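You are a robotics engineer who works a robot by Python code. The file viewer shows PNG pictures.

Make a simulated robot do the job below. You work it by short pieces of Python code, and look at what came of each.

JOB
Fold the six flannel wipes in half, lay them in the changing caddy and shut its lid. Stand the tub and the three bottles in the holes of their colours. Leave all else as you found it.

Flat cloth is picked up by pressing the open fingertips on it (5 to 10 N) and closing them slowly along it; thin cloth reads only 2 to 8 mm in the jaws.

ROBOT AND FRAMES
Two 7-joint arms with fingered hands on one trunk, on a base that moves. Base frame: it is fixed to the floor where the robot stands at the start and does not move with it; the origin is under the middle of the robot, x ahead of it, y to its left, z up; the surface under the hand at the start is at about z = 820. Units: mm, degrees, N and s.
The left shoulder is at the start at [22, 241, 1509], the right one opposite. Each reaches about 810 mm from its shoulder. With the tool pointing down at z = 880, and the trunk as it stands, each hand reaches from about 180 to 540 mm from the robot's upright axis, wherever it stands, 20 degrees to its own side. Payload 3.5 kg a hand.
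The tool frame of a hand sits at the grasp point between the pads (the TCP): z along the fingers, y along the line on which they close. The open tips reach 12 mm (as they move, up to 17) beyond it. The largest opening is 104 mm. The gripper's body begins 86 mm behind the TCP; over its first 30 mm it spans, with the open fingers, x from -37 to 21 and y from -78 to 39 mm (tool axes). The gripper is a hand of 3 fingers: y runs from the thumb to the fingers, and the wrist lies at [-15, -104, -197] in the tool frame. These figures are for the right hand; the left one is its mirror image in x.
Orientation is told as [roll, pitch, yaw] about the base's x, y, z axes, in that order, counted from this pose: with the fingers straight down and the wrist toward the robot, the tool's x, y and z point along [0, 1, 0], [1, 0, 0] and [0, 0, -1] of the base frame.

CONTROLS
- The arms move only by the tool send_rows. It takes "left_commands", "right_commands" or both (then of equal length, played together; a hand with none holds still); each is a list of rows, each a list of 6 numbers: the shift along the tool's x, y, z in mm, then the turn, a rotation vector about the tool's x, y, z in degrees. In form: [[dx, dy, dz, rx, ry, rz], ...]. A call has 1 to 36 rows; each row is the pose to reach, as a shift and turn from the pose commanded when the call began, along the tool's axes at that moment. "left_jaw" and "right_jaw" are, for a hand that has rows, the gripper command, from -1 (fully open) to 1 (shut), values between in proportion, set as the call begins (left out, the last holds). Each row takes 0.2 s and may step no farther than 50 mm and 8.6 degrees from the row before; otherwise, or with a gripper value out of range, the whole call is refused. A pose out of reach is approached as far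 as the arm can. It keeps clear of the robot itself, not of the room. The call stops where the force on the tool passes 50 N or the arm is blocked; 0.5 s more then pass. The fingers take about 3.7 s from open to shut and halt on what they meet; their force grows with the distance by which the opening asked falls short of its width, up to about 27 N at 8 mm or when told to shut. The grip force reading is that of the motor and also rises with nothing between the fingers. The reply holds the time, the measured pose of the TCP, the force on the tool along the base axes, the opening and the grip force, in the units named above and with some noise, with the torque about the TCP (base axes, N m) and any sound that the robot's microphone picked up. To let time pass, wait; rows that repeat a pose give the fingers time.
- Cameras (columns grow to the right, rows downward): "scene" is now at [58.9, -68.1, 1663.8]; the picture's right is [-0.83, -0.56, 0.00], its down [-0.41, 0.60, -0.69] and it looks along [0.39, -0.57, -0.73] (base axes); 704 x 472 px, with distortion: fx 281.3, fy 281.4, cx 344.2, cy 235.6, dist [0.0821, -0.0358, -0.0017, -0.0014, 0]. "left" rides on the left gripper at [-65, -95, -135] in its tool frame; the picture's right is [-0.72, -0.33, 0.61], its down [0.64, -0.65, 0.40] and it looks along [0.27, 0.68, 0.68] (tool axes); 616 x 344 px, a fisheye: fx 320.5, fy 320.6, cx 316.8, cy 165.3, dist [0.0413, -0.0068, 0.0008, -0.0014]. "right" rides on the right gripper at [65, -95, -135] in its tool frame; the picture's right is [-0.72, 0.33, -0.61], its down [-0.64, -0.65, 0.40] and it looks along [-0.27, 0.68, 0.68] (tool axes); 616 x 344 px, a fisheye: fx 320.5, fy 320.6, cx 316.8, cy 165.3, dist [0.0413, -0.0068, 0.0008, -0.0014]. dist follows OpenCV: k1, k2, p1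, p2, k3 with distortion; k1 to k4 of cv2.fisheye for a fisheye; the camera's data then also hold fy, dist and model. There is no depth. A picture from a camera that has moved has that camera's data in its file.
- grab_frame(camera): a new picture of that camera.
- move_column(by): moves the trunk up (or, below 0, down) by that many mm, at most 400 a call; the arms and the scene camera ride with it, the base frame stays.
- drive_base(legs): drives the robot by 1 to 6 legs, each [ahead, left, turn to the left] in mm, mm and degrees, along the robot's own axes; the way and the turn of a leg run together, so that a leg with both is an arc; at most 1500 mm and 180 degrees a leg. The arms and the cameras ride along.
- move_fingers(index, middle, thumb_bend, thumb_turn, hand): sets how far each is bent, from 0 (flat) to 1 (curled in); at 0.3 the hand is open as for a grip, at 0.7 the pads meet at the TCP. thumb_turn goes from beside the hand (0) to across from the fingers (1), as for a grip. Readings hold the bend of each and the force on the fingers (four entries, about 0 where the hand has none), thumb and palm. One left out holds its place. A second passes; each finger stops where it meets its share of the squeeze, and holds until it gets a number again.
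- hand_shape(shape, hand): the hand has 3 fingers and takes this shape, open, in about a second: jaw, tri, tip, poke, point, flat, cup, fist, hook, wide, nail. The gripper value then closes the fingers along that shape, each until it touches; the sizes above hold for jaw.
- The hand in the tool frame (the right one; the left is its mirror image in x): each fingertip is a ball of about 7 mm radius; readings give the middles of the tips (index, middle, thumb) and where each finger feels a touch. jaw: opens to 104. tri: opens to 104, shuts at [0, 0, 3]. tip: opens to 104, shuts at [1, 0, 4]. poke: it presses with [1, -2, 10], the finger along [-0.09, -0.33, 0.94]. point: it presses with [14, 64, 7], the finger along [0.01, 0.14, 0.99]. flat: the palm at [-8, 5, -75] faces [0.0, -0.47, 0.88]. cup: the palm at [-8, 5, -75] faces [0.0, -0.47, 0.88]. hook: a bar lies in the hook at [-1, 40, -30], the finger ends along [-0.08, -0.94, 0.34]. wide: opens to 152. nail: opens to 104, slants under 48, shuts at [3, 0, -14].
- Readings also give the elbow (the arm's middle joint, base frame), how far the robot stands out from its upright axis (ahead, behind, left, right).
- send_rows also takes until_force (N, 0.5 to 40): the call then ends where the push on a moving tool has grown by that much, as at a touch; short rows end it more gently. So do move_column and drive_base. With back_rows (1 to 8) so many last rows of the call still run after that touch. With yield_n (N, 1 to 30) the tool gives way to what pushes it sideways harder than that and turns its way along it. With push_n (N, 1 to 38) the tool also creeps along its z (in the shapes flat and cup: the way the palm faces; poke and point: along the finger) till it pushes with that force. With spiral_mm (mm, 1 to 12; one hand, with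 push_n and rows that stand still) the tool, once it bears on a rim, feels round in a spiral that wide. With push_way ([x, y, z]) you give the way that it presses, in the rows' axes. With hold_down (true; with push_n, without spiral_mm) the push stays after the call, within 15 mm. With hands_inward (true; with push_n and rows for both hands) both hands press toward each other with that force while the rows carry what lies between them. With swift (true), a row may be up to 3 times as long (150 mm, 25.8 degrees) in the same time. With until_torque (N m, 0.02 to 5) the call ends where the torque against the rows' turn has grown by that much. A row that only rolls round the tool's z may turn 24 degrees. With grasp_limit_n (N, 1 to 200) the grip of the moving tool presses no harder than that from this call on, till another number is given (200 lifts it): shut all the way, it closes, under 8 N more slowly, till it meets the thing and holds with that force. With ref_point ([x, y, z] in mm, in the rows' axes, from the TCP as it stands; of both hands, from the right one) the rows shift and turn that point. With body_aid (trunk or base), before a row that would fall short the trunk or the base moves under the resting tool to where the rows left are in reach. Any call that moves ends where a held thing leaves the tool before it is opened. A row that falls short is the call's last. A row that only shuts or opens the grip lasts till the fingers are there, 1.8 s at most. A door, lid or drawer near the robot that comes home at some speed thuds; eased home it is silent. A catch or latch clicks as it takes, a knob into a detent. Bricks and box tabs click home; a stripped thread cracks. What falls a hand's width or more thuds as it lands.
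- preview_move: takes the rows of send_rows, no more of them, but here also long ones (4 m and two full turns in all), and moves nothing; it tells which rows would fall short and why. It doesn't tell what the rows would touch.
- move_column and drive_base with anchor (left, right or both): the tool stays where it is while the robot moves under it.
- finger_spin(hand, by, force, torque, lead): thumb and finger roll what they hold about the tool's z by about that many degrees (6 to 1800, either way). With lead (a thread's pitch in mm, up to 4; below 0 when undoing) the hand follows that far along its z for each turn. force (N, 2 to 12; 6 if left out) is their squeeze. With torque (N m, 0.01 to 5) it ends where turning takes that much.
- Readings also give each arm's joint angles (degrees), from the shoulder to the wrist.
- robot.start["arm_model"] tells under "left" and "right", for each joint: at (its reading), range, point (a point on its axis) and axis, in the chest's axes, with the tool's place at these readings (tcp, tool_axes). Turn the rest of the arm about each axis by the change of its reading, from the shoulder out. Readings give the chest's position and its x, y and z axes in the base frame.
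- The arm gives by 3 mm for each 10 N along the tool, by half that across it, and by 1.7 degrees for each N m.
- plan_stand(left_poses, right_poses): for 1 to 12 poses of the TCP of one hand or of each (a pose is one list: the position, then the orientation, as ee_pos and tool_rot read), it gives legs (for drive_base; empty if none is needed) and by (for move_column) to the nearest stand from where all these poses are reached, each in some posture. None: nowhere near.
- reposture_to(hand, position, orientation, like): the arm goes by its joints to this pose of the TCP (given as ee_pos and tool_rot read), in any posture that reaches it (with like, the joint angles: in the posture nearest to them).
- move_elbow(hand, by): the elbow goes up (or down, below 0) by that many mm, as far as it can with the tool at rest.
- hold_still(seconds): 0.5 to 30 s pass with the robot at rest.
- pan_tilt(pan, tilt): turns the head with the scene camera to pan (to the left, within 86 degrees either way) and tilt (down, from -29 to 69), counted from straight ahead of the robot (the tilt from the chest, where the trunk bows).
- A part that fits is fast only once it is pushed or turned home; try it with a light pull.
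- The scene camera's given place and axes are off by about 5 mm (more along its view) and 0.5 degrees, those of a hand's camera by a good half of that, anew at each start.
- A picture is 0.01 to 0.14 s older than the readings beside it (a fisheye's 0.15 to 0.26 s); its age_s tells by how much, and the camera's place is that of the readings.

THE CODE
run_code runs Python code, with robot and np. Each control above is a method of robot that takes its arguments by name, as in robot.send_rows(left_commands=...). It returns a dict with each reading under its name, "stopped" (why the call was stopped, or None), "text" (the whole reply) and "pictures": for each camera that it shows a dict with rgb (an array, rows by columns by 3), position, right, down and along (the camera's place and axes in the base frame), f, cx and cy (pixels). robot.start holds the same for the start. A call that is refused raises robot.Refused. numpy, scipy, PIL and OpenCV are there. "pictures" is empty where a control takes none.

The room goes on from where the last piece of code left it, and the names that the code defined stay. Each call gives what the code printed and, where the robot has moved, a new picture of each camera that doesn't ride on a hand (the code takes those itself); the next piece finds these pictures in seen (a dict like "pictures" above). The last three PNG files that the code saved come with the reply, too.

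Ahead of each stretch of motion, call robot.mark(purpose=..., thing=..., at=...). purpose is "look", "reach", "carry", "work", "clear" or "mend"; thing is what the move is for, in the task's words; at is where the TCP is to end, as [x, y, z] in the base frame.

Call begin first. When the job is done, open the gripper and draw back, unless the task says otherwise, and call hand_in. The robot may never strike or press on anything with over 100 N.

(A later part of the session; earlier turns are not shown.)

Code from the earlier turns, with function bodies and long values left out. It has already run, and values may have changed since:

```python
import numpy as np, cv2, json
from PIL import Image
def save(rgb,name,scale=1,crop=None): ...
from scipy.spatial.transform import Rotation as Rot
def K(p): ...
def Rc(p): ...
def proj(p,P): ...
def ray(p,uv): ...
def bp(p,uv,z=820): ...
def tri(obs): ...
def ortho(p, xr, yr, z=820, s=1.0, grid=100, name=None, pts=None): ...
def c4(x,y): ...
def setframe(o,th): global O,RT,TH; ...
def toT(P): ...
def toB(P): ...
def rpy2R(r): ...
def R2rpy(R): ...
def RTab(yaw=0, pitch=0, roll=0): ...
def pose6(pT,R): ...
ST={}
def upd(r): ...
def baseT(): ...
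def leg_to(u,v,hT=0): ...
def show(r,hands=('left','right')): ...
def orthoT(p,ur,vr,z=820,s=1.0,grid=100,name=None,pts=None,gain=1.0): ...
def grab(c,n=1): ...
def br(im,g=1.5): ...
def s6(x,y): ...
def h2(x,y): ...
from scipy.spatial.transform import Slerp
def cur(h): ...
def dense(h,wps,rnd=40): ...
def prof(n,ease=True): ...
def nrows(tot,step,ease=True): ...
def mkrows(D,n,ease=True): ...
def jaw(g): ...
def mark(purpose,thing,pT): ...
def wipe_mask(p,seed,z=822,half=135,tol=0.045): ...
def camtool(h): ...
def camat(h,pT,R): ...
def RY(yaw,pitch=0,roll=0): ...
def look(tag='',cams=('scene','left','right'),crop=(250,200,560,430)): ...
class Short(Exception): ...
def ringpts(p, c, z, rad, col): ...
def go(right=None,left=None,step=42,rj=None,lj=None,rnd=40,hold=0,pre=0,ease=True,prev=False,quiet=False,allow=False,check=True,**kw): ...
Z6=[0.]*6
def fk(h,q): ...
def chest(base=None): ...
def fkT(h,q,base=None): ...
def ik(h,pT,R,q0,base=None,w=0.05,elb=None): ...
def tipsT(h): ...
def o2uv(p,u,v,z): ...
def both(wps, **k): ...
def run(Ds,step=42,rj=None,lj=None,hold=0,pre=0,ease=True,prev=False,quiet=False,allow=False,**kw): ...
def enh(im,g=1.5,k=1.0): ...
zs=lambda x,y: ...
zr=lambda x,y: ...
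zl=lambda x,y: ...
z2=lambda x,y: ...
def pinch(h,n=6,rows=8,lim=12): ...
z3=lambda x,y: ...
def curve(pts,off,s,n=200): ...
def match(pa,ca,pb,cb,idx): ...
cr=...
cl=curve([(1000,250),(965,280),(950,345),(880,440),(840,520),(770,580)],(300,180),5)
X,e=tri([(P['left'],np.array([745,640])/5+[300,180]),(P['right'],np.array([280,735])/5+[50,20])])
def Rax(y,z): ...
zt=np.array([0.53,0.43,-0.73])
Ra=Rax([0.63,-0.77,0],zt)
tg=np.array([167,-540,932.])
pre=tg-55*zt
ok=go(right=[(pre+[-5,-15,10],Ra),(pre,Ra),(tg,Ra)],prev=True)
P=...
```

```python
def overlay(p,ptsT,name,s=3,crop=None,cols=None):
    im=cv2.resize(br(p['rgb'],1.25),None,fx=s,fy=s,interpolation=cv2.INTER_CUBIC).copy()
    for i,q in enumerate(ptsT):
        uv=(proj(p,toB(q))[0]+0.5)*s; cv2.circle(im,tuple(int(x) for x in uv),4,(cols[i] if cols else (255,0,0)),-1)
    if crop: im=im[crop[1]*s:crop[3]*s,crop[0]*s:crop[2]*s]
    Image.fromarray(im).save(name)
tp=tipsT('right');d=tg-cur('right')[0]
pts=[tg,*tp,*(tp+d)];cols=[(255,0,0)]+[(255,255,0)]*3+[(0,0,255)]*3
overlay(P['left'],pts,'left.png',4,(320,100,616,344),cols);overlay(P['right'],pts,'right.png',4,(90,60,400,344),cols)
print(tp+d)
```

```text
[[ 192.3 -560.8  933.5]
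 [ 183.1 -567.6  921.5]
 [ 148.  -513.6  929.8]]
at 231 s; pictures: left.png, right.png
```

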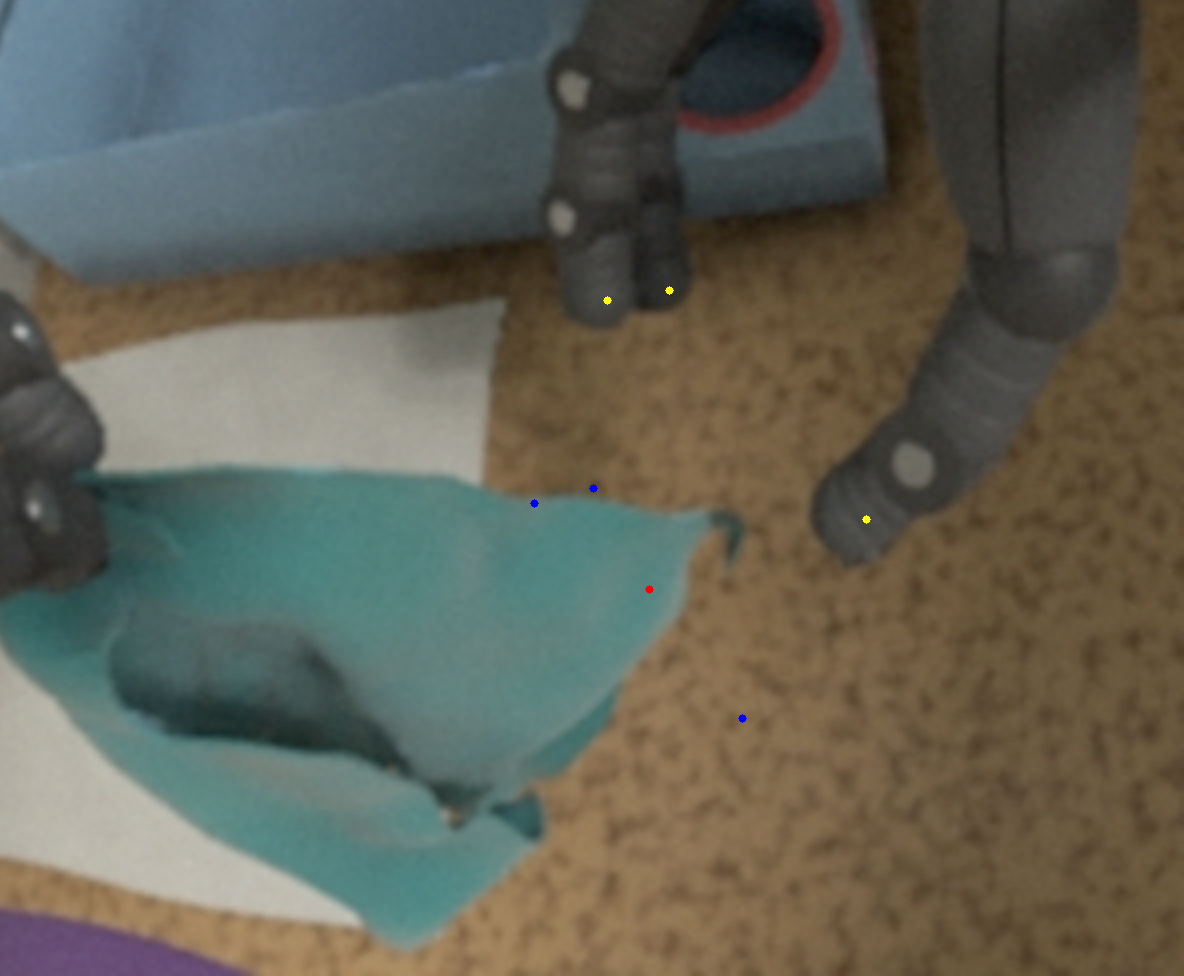

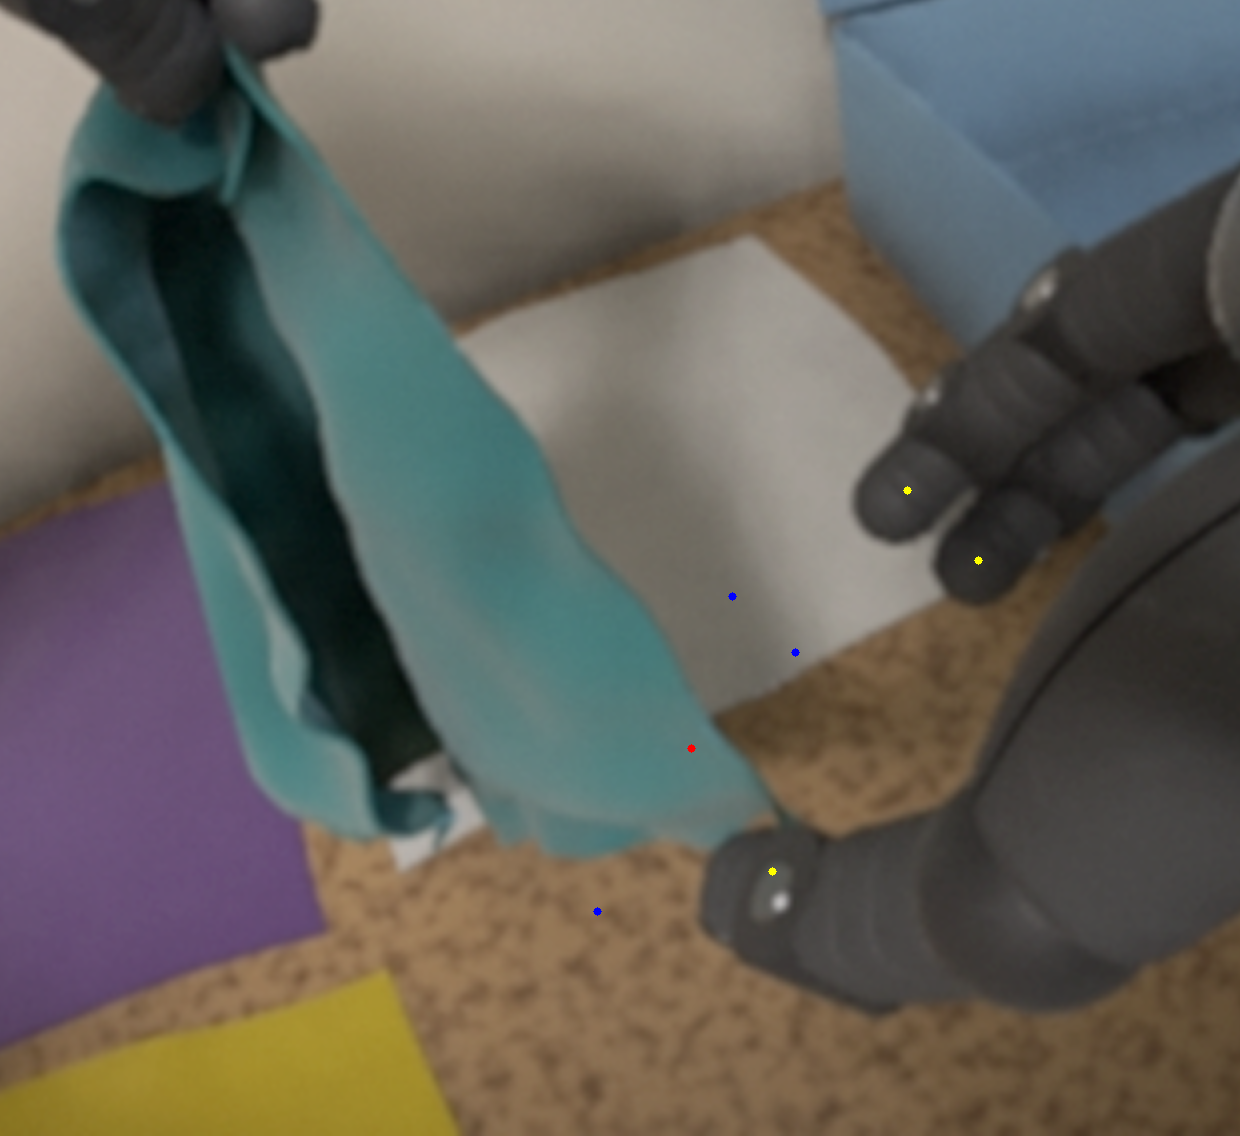

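```python
tg=np.array([171,-533,934.])
go(right=[(tg,Ra)],step=20)
r=robot.send_rows(right_commands=[Z6]*4,right_jaw=1,grasp_limit_n=12);show(r);print(ST['right_fingertips'],ST['left_fingertips'])
P=look(crop=(170,150,350,300))
```

```text
t 231.7 stopped None base [-339.2 -412.9  -24.5] chest z 1319.8 out [600.0, 240.0, 500.0, 300.0]
  right T [ 171.7 -533.7  934. ] rpyT [ 43.1  -0.2 -51.1] F [-0.6 -0.9 -1.3] gap 49.8 grip 0.0 elbowT [-254.3 -676.8 1057. ]
t 235.1 stopped None base [-339.2 -412.9  -24.5] chest z 1319.9 out [600.0, 240.0, 500.0, 300.0]
  left T [ 215.7 -514.1 1059.8] rpyT [  0.   -7.8 -55.1] F [-0.7 -0.4 -0.2] gap 0.0 grip 12.4 elbowT [  64.8 -135.8 1204. ]
  right T [ 171.3 -534.   933.9] rpyT [ 43.1  -0.1 -51.1] F [-0.6 -1.1 -1.4] gap 0.0 grip 12.4 elbowT [-254.3 -676.8 1056. ]
  > left_mean force: [-0.81, 0.01, -0.05]
  > right_mean force: [-0.91, -0.9, -1.36]
[[5.1, 0.6, 4.0], [-9.3, 0.9, 4.9], [0.6, -9.1, 3.8]] [[-5.7, 9.2, 4.3], [11.2, 4.6, 2.7], [0.3, -4.1, 2.9]]
at 235 s; pictures: scene, s.png, left.png, right.png
```

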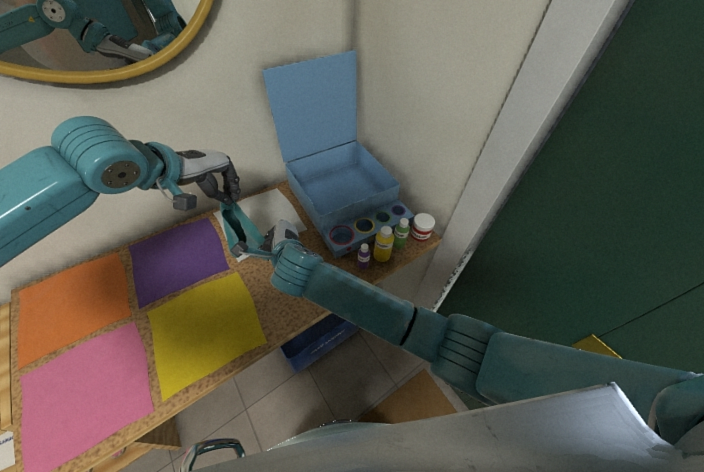

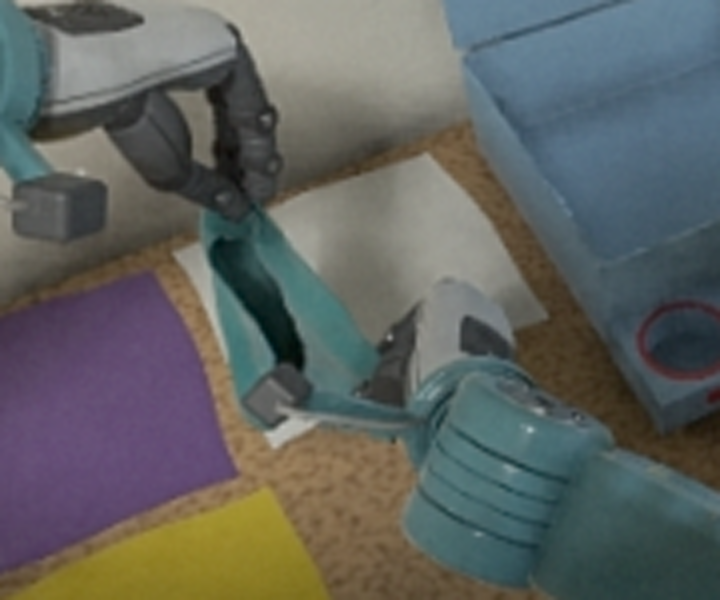

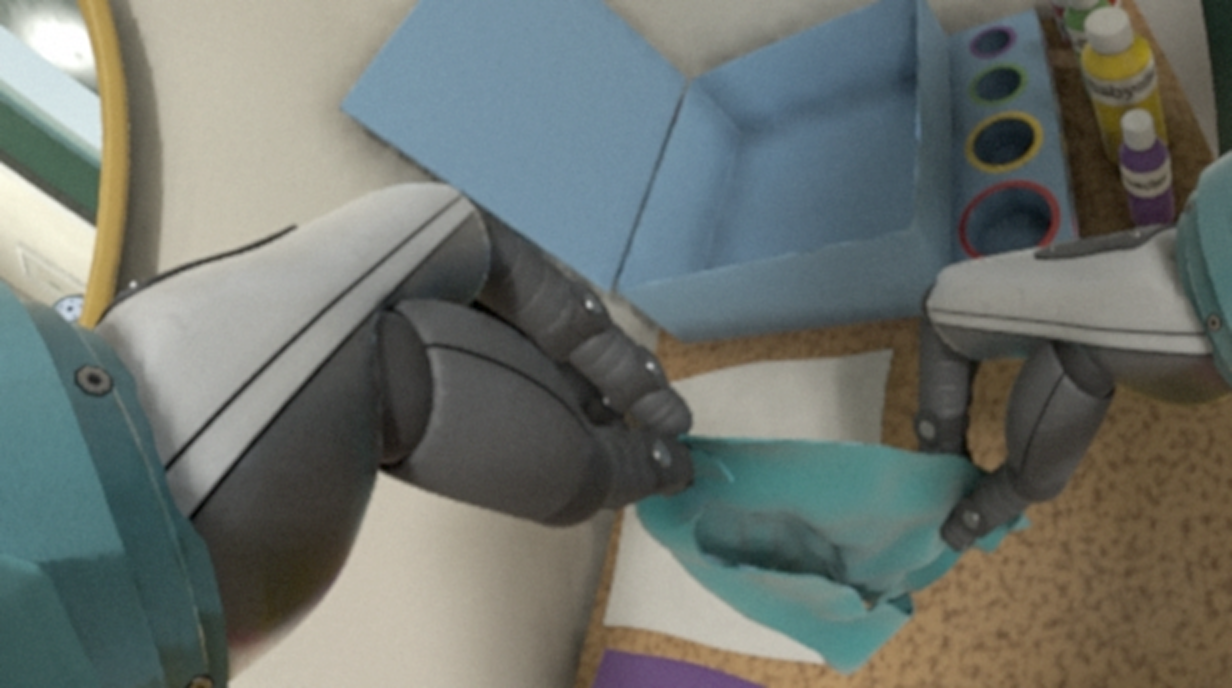

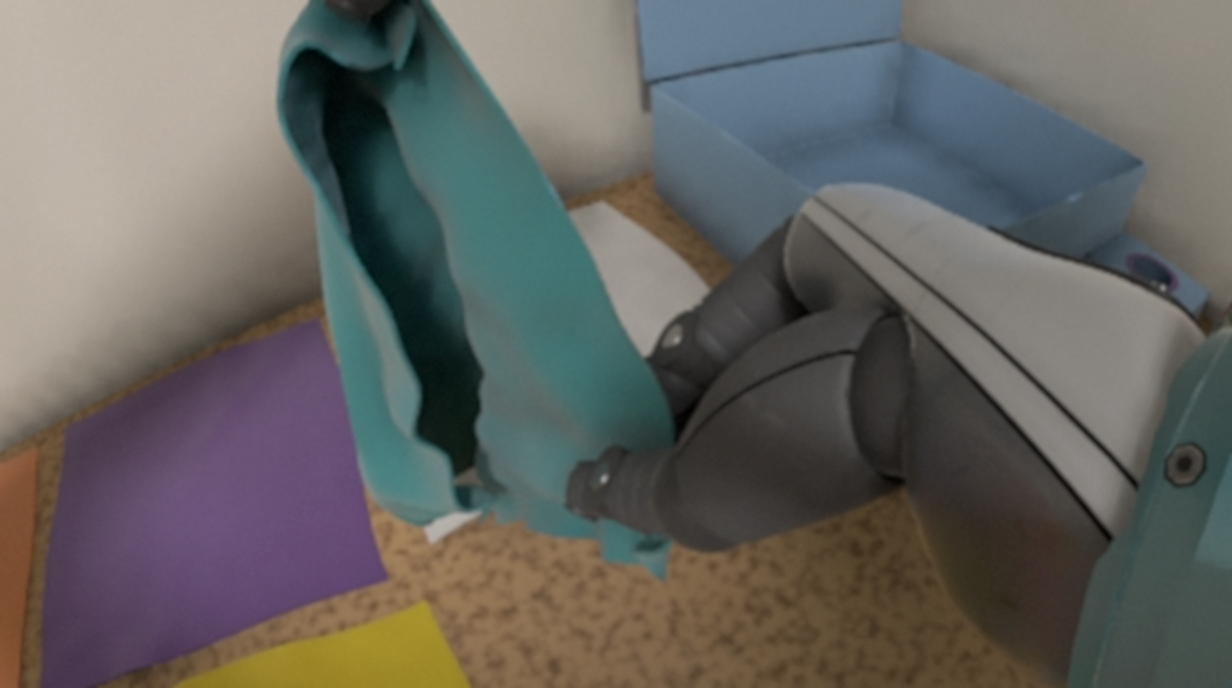

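```python
pl,Rl=cur('left');pr,Rr=cur('right')
plf=np.array([195,-522,1050.]);d0=(pr-pl)/np.linalg.norm(pr-pl);d1=np.array([0,-1,0.])
SL=Slerp([0,1],Rot.from_matrix([Rl,RY(-32,-8)]));SR=Slerp([0,1],Rot.from_matrix([Rr,RY(5,-8)]))
w=[]
for t in (0.25,0.5,0.75,1):
    d=d0*(1-t)+d1*t;d/=np.linalg.norm(d);a=pl+(plf-pl)*t
    w.append((a,SL(t).as_matrix(),a+d*132,SR(t).as_matrix()))
mark('mend','teal wipe',w[-1][2])
both(w,step=22)
P=look(crop=(170,150,350,300));print(ST['right_fingertips'],ST['left_fingertips'])
```

```text
t 239.2 stopped None base [-339.2 -412.9  -24.5] chest z 1319.8 out [630.0, 240.0, 460.0, 370.0]
  left T [ 194.9 -522.6 1050.6] rpyT [ -0.3  -8.1 -31.9] F [-0.5 -2.6  1.1] gap 0.0 grip 12.5 elbowT [  58.9 -167.  1177. ]
  right T [ 194.7 -653.2 1049.6] rpyT [ 0.2 -8.3  5.1] F [ 0.2  2.3 -0.8] gap 0.0 grip 12.7 elbowT [-179.9 -812.7 1196. ]
[[5.1, 0.6, 4.0], [-9.6, 2.2, 4.8], [-0.2, -7.9, 3.6]] [[-6.0, 8.3, 3.5], [10.3, 6.6, 3.5], [1.1, -3.9, 1.7]]
at 240 s; pictures: scene, s.png, left.png, right.png
```

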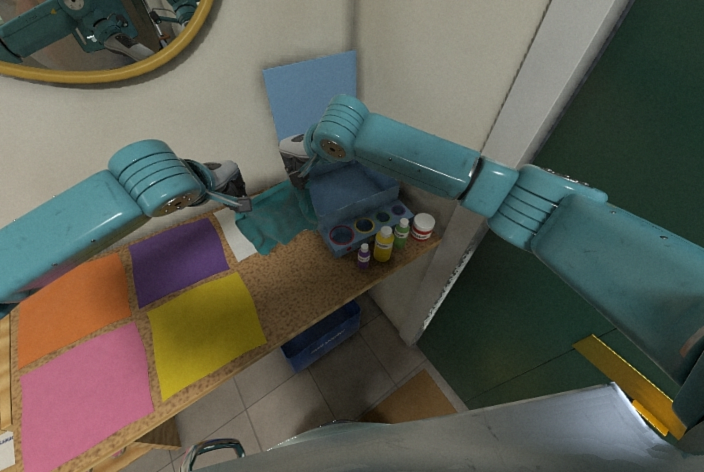

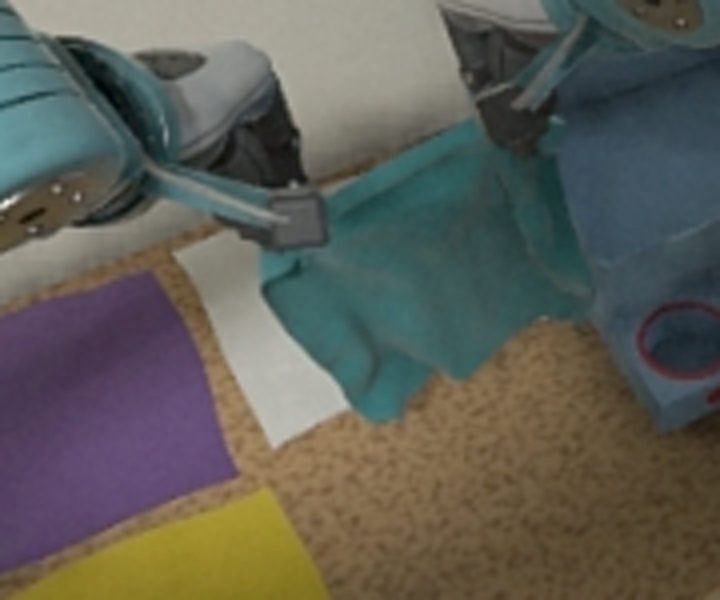

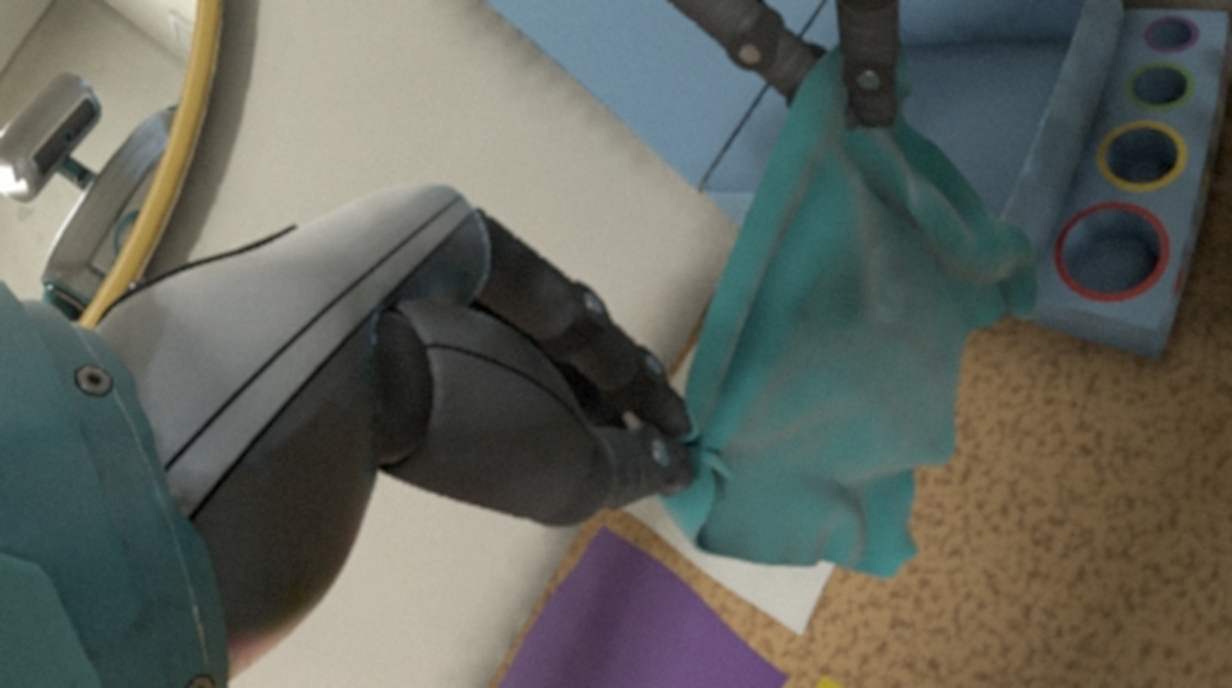

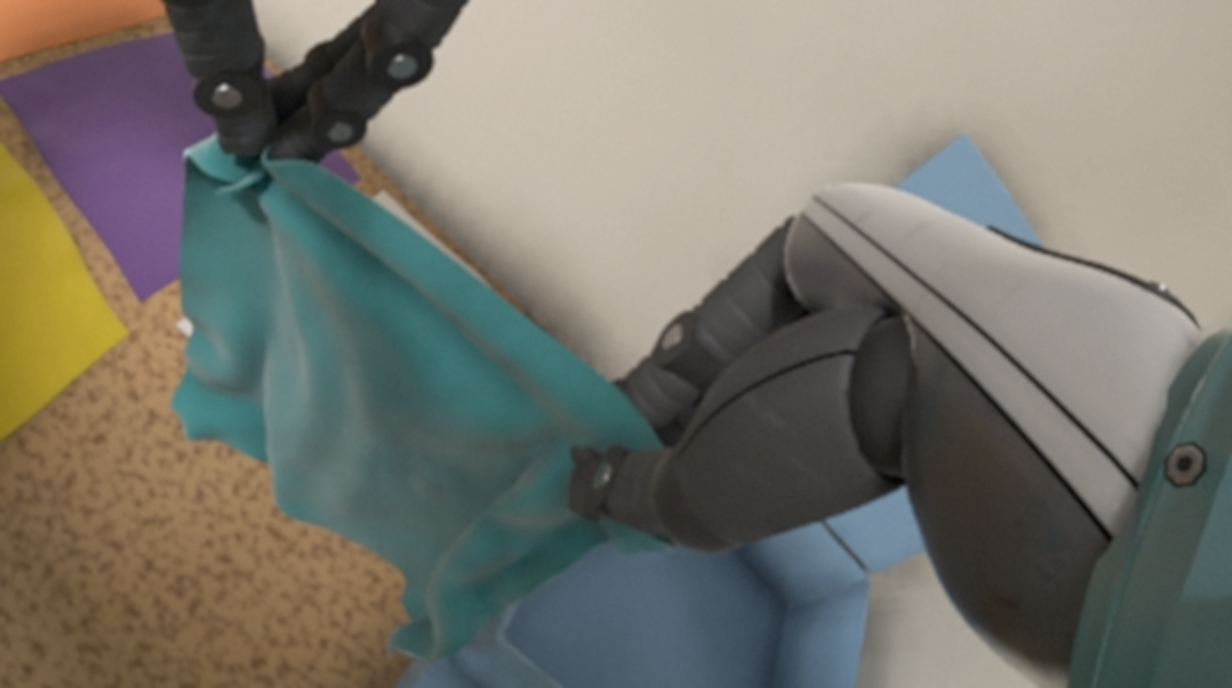

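```python
Rl=RY(-30,-5);Rr=RY(3,-5)
def W2(u,z,vl=-513,sep=128,Rl_=None,Rr_=None): return (np.array([u,vl,z]),Rl if Rl_ is None else Rl_,np.array([u,vl-sep,z]),Rr if Rr_ is None else Rr_)
mark('mend','teal wipe',[215,-641,842])
both([W2(120,1045),W2(32,1022)],step=24,hold=2)
P=look(crop=(170,170,370,370))
```

```text
t 242.0 stopped None base [-339.2 -412.9  -24.5] chest z 1319.9 out [480.0, 240.0, 420.0, 460.0]
  left T [  32.2 -513.3 1021.6] rpyT [  0.1  -5.2 -30.1] F [-0.6 -2.2  1.1] gap 0.0 grip 11.7 elbowT [  32.3 -189.  1132. ]
  right T [  31.9 -641.9 1022.1] rpyT [-0.3 -4.9  3. ] F [ 0.4  1.6 -0.5] gap 0.0 grip 12.1 elbowT [-268.5 -871.1 1162. ]
  > left_mean force: [-1.03, -1.64, 0.95]
  > right_mean force: [0.62, 1.22, -0.61]
at 242 s; pictures: scene, s.png, left.png, right.png
```

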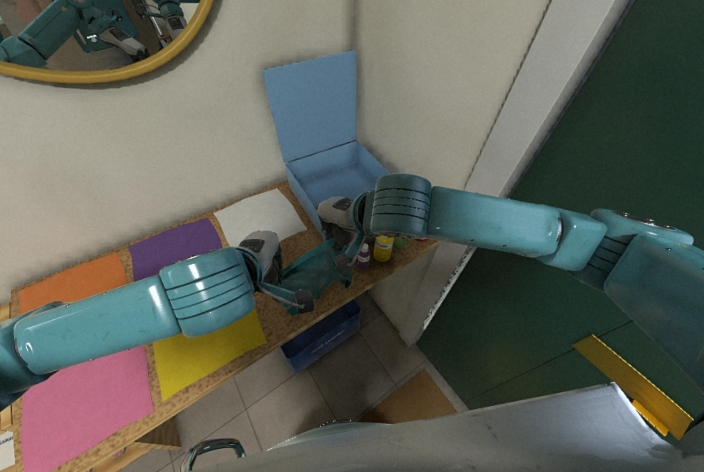

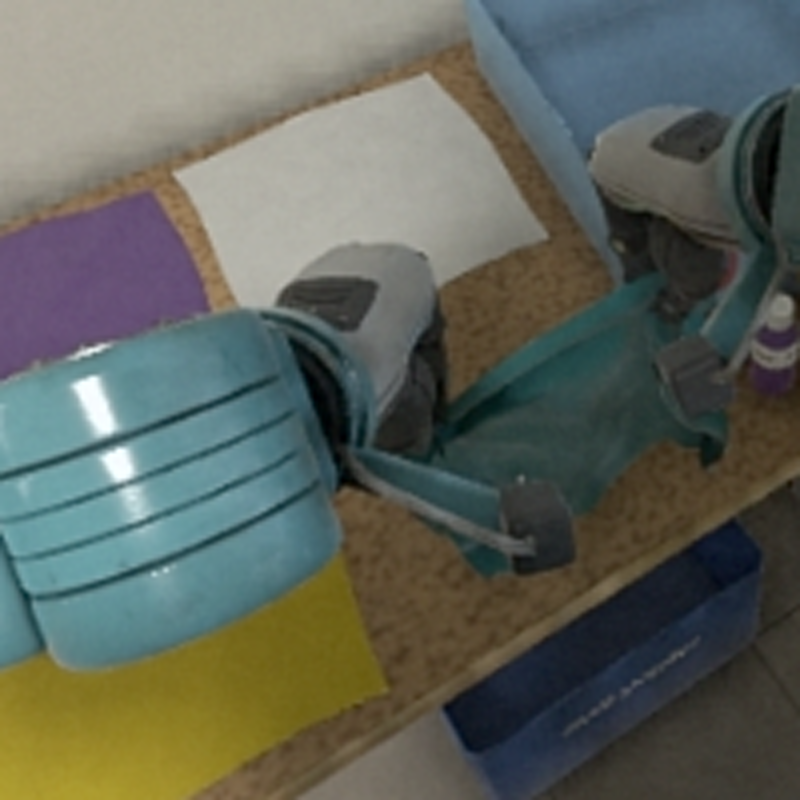

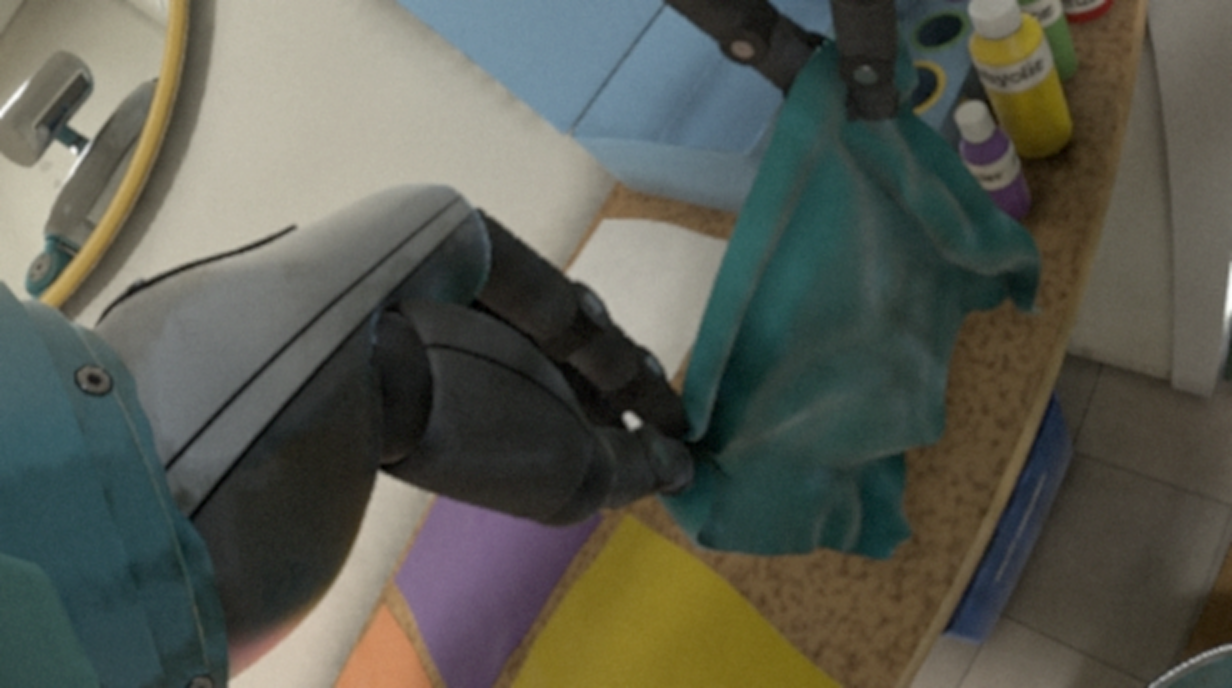

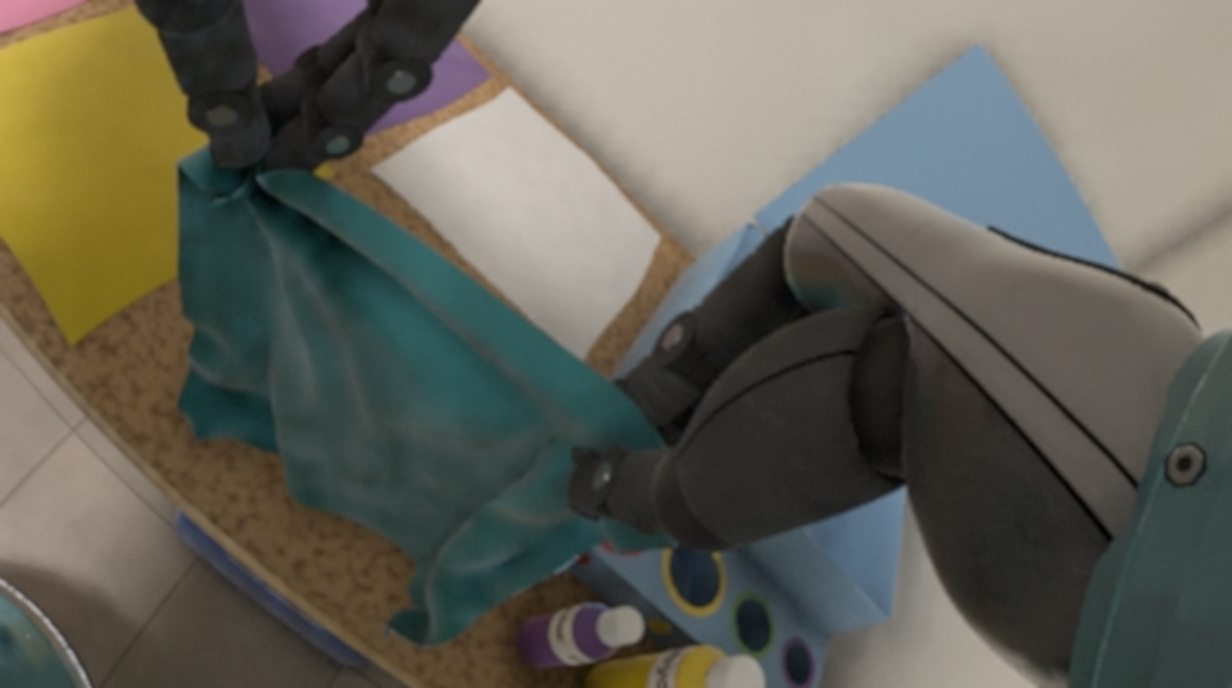

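```python
for n,a,b in (('A',(893,557),(195,440)),('A2',(908,535),(180,410)),('B',(1033,310),(390,630)),('B2',(1035,250),(430,643)),('mid',(940,440),(297,497))):
    X,e=tri([(P['left'],np.array(a)/2),(P['right'],np.array(b)/2)]);print(n,toT(X),e)
```

```text
A [  34.4 -524.3  815.3] [7.6, 7.6]
A2 [   4.4 -529.8  903.3] [0.4, 0.4]
B [   3.6 -652.3  866.6] [2.4, 2.4]
B2 [  -5.3 -655.9  914.5] [2.1, 2.1]
mid [  37.6 -585.6  832.6] [2.0, 2.0]
at 242 s; pictures: none, as the robot has not moved
```

```python
Rl2=RY(-30,3);Rr2=RY(3,3)
w=[W2(50,992),W2(88,942),W2(138,892),W2(185,858,Rl_=Rl2,Rr_=Rr2),W2(218,841,Rl_=Rl2,Rr_=Rr2)]
both(w,step=24)
P=look(crop=(170,170,370,370))
```

```text
right hand would fall short: row 12, 13 (row 12: the arm is stretched; short by 5.0 mm and 0.0 degrees; the last pose is in reach with the trunk moved by -100.0 mm; with body_aid the robot looks for a place from which the rows are in reach)
left fingertips at the last pose, as now bent (base frame): [[466.0, -819.0, 836.0], [478.0, -806.0, 836.0], [464.0, -806.0, 837.0]]
right fingertips at the last pose, as now bent (base frame): [[430.0, -927.0, 837.0], [427.0, -943.0, 836.0], [419.0, -931.0, 838.0]]
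Traceback (most recent call last):
  File "code81", line 3, in <module>
    both(w,step=24)
    ~~~~^^^^^^^^^^^
  File "code47", line 15, in both
    return run(Ds,**k)
  File "code47", line 22, in run
    if not ok: print(r['text']); raise Short('preview short; nothing moved')
                                 ^^^^^^^^^^^^^^^^^^^^^^^^^^^^^^^^^^^^^^^^^^^
Short: preview short; nothing moved
at 244 s; pictures: scene
```

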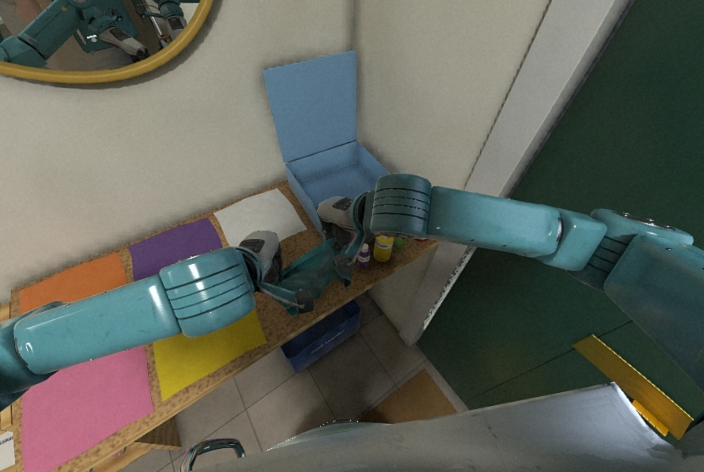

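```python
Rl2=RY(-30,-7);Rr2=RY(3,-10)
w=[W2(50,992),W2(88,942),W2(138,892),W2(185,858,Rl_=Rl2,Rr_=Rr2),W2(216,841,Rl_=Rl2,Rr_=Rr2)]
both(w,step=24)
P=look(crop=(170,170,370,370))
```

```text
t 246.6 stopped None base [-339.3 -413.   -24.5] chest z 1319.4 out [640.0, 240.0, 430.0, 300.0]
  left T [ 215.8 -512.1  840.3] rpyT [  0.1  -6.7 -29.7] F [-1.3 -1.   1.5] gap 0.0 grip 12.2 elbowT [  24.1 -189.5 1121. ]
  right T [ 216.  -640.6  841.5] rpyT [ 0.3 -9.9  3.1] F [-0.   1.1 -0.3] gap 0.0 grip 11.9 elbowT [-167.5 -712.4 1139. ]
at 247 s; pictures: scene, s.png, left.png, right.png
```

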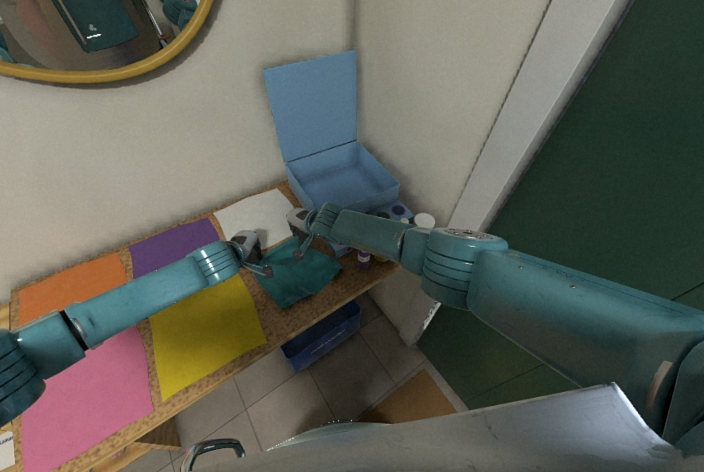

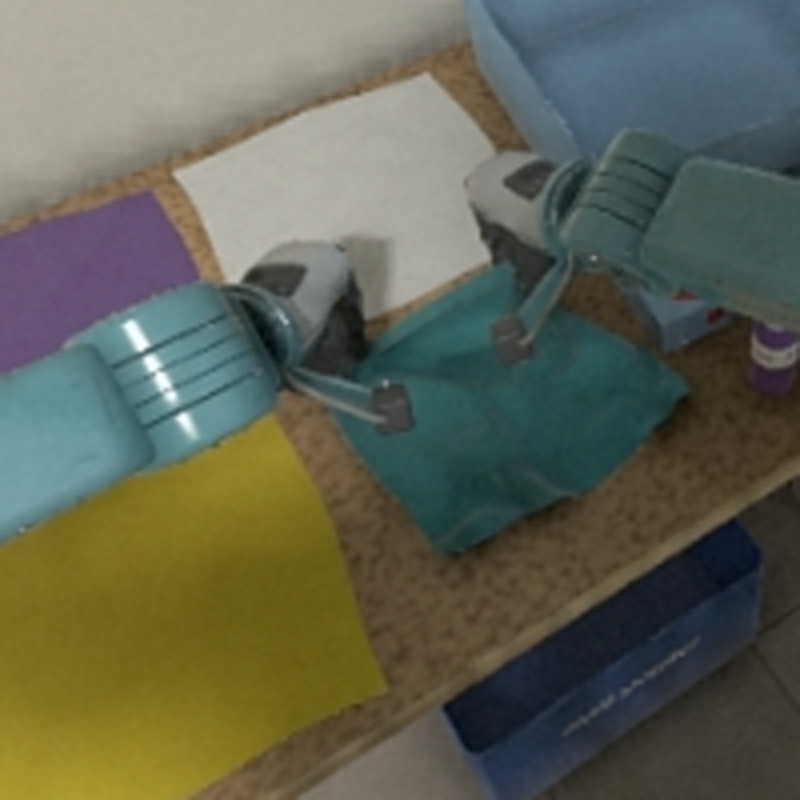

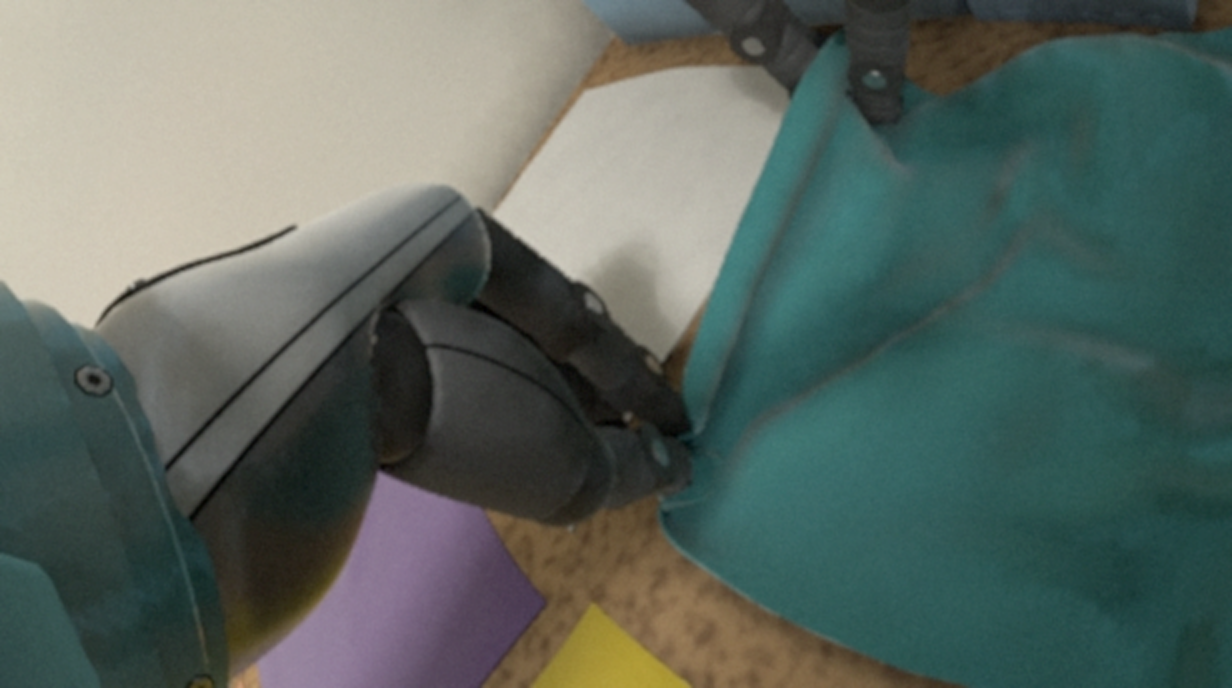

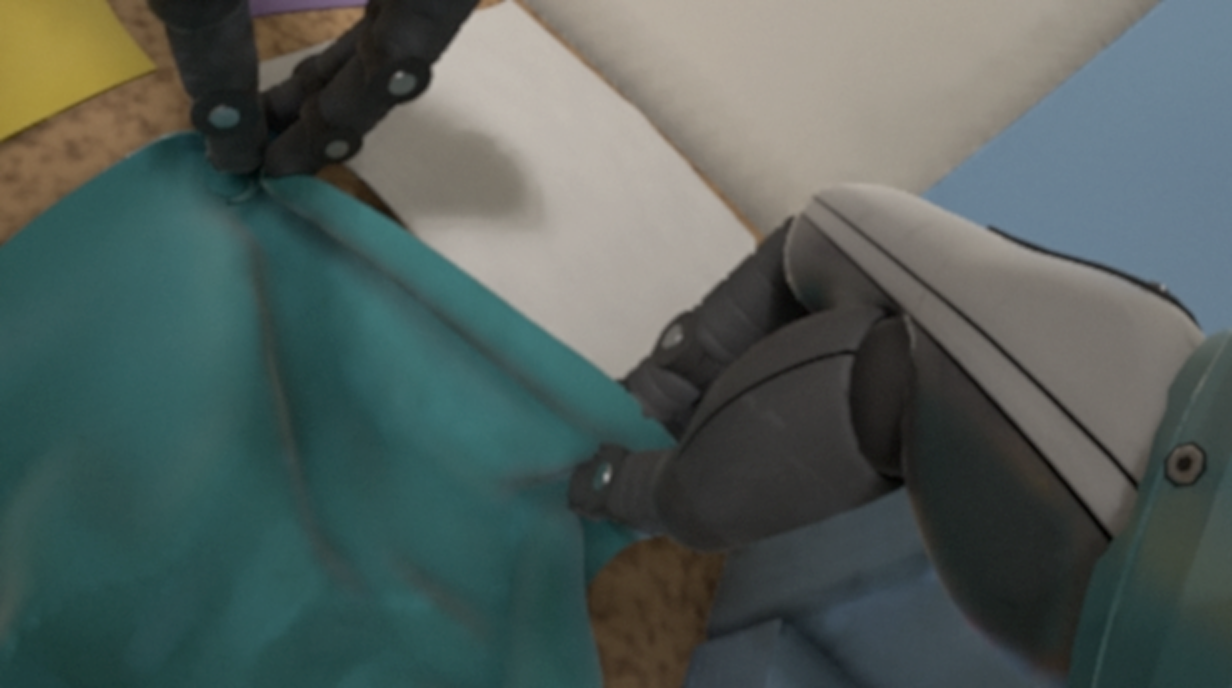

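```python
mark('clear','teal wipe',[205,-660,930])
w=[W2(221,870,vl=-506,sep=142,Rl_=Rl2,Rr_=Rr2),W2(205,935,vl=-492,sep=168,Rl_=RY(-32,-5),Rr_=RY(3,-8))]
both(w,step=24,pre=5,lj=jaw(40),rj=jaw(40))
P=look(crop=(170,170,370,370))
```

```text
t 250.1 stopped None base [-339.2 -412.9  -24.5] chest z 1319.9 out [660.0, 240.0, 480.0, 350.0]
  left T [ 203.9 -491.2  934.8] rpyT [ -0.1  -5.1 -32.1] F [-0.8  0.4  0.5] gap 40.3 grip 0.1 elbowT [  44.5 -144.3 1161. ]
  right T [ 204.7 -659.3  934.8] rpyT [-0.  -8.4  2.7] F [ 0.2 -0.2 -0.7] gap 39.1 grip 0.0 elbowT [-179.5 -787.4 1168. ]
at 250 s; pictures: scene, s.png, left.png, right.png
```

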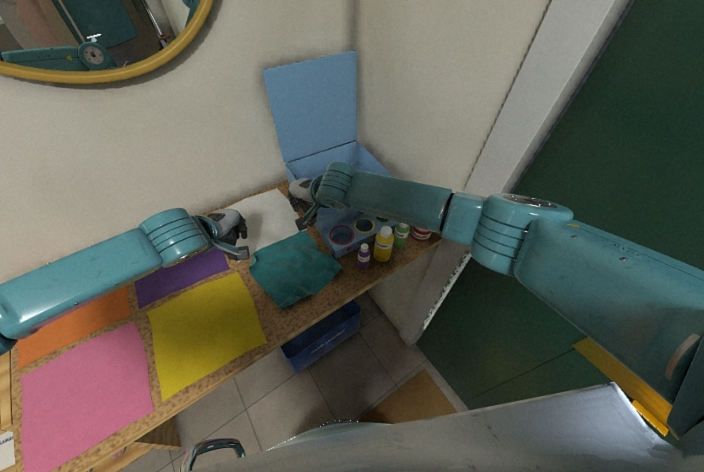

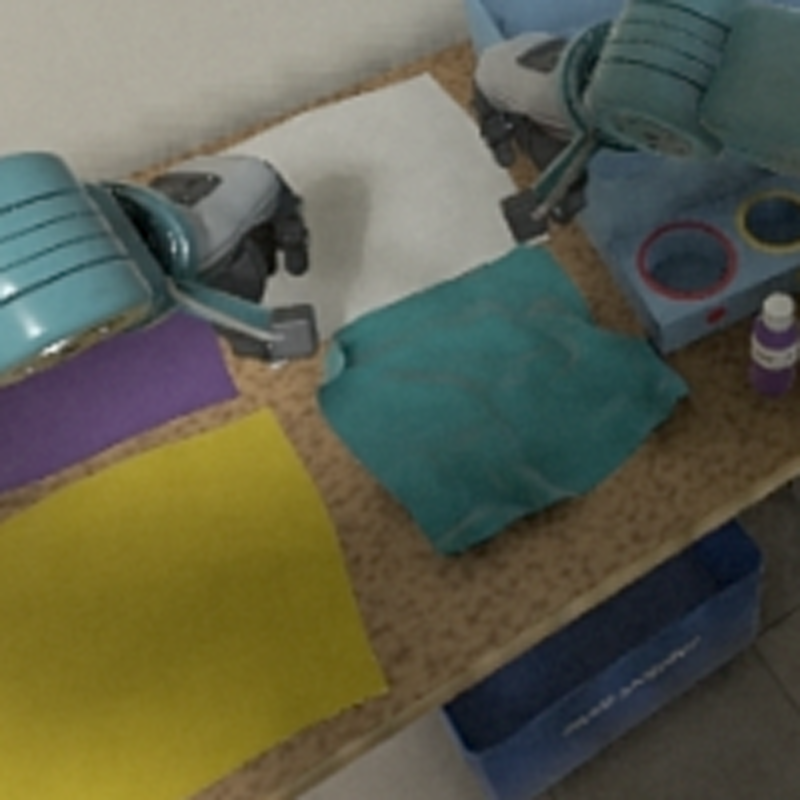

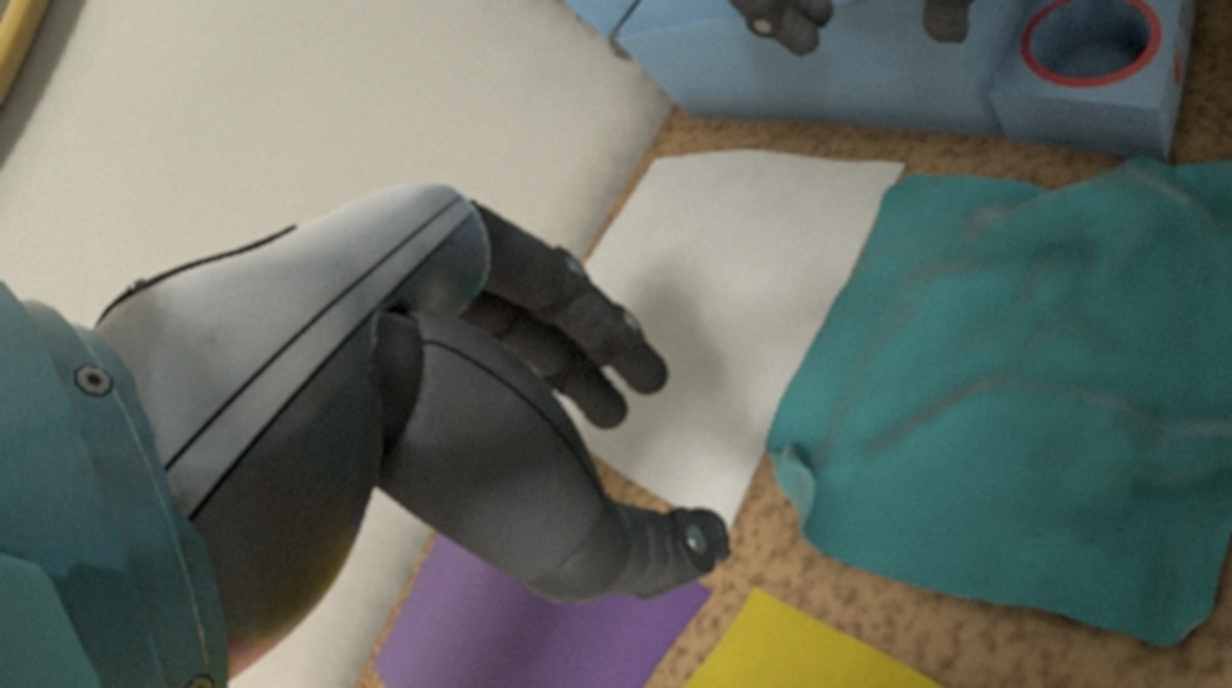

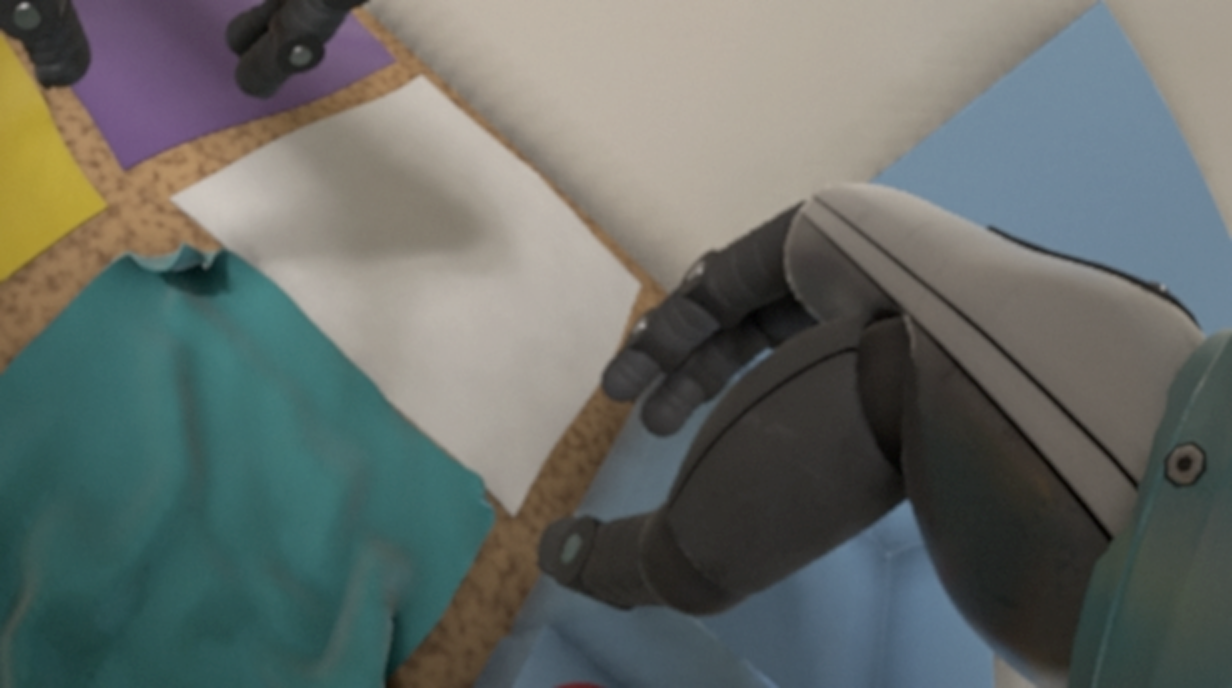

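```python
P={c:grab(c,3) for c in('scene','left','right')}
for c in P: orthoT(P[c],(0,290),(-730,-430),824,3,50,name=c+'_o.png',gain=1.4)
```

```text
at 250 s; pictures: scene_o.png, left_o.png, right_o.png
```

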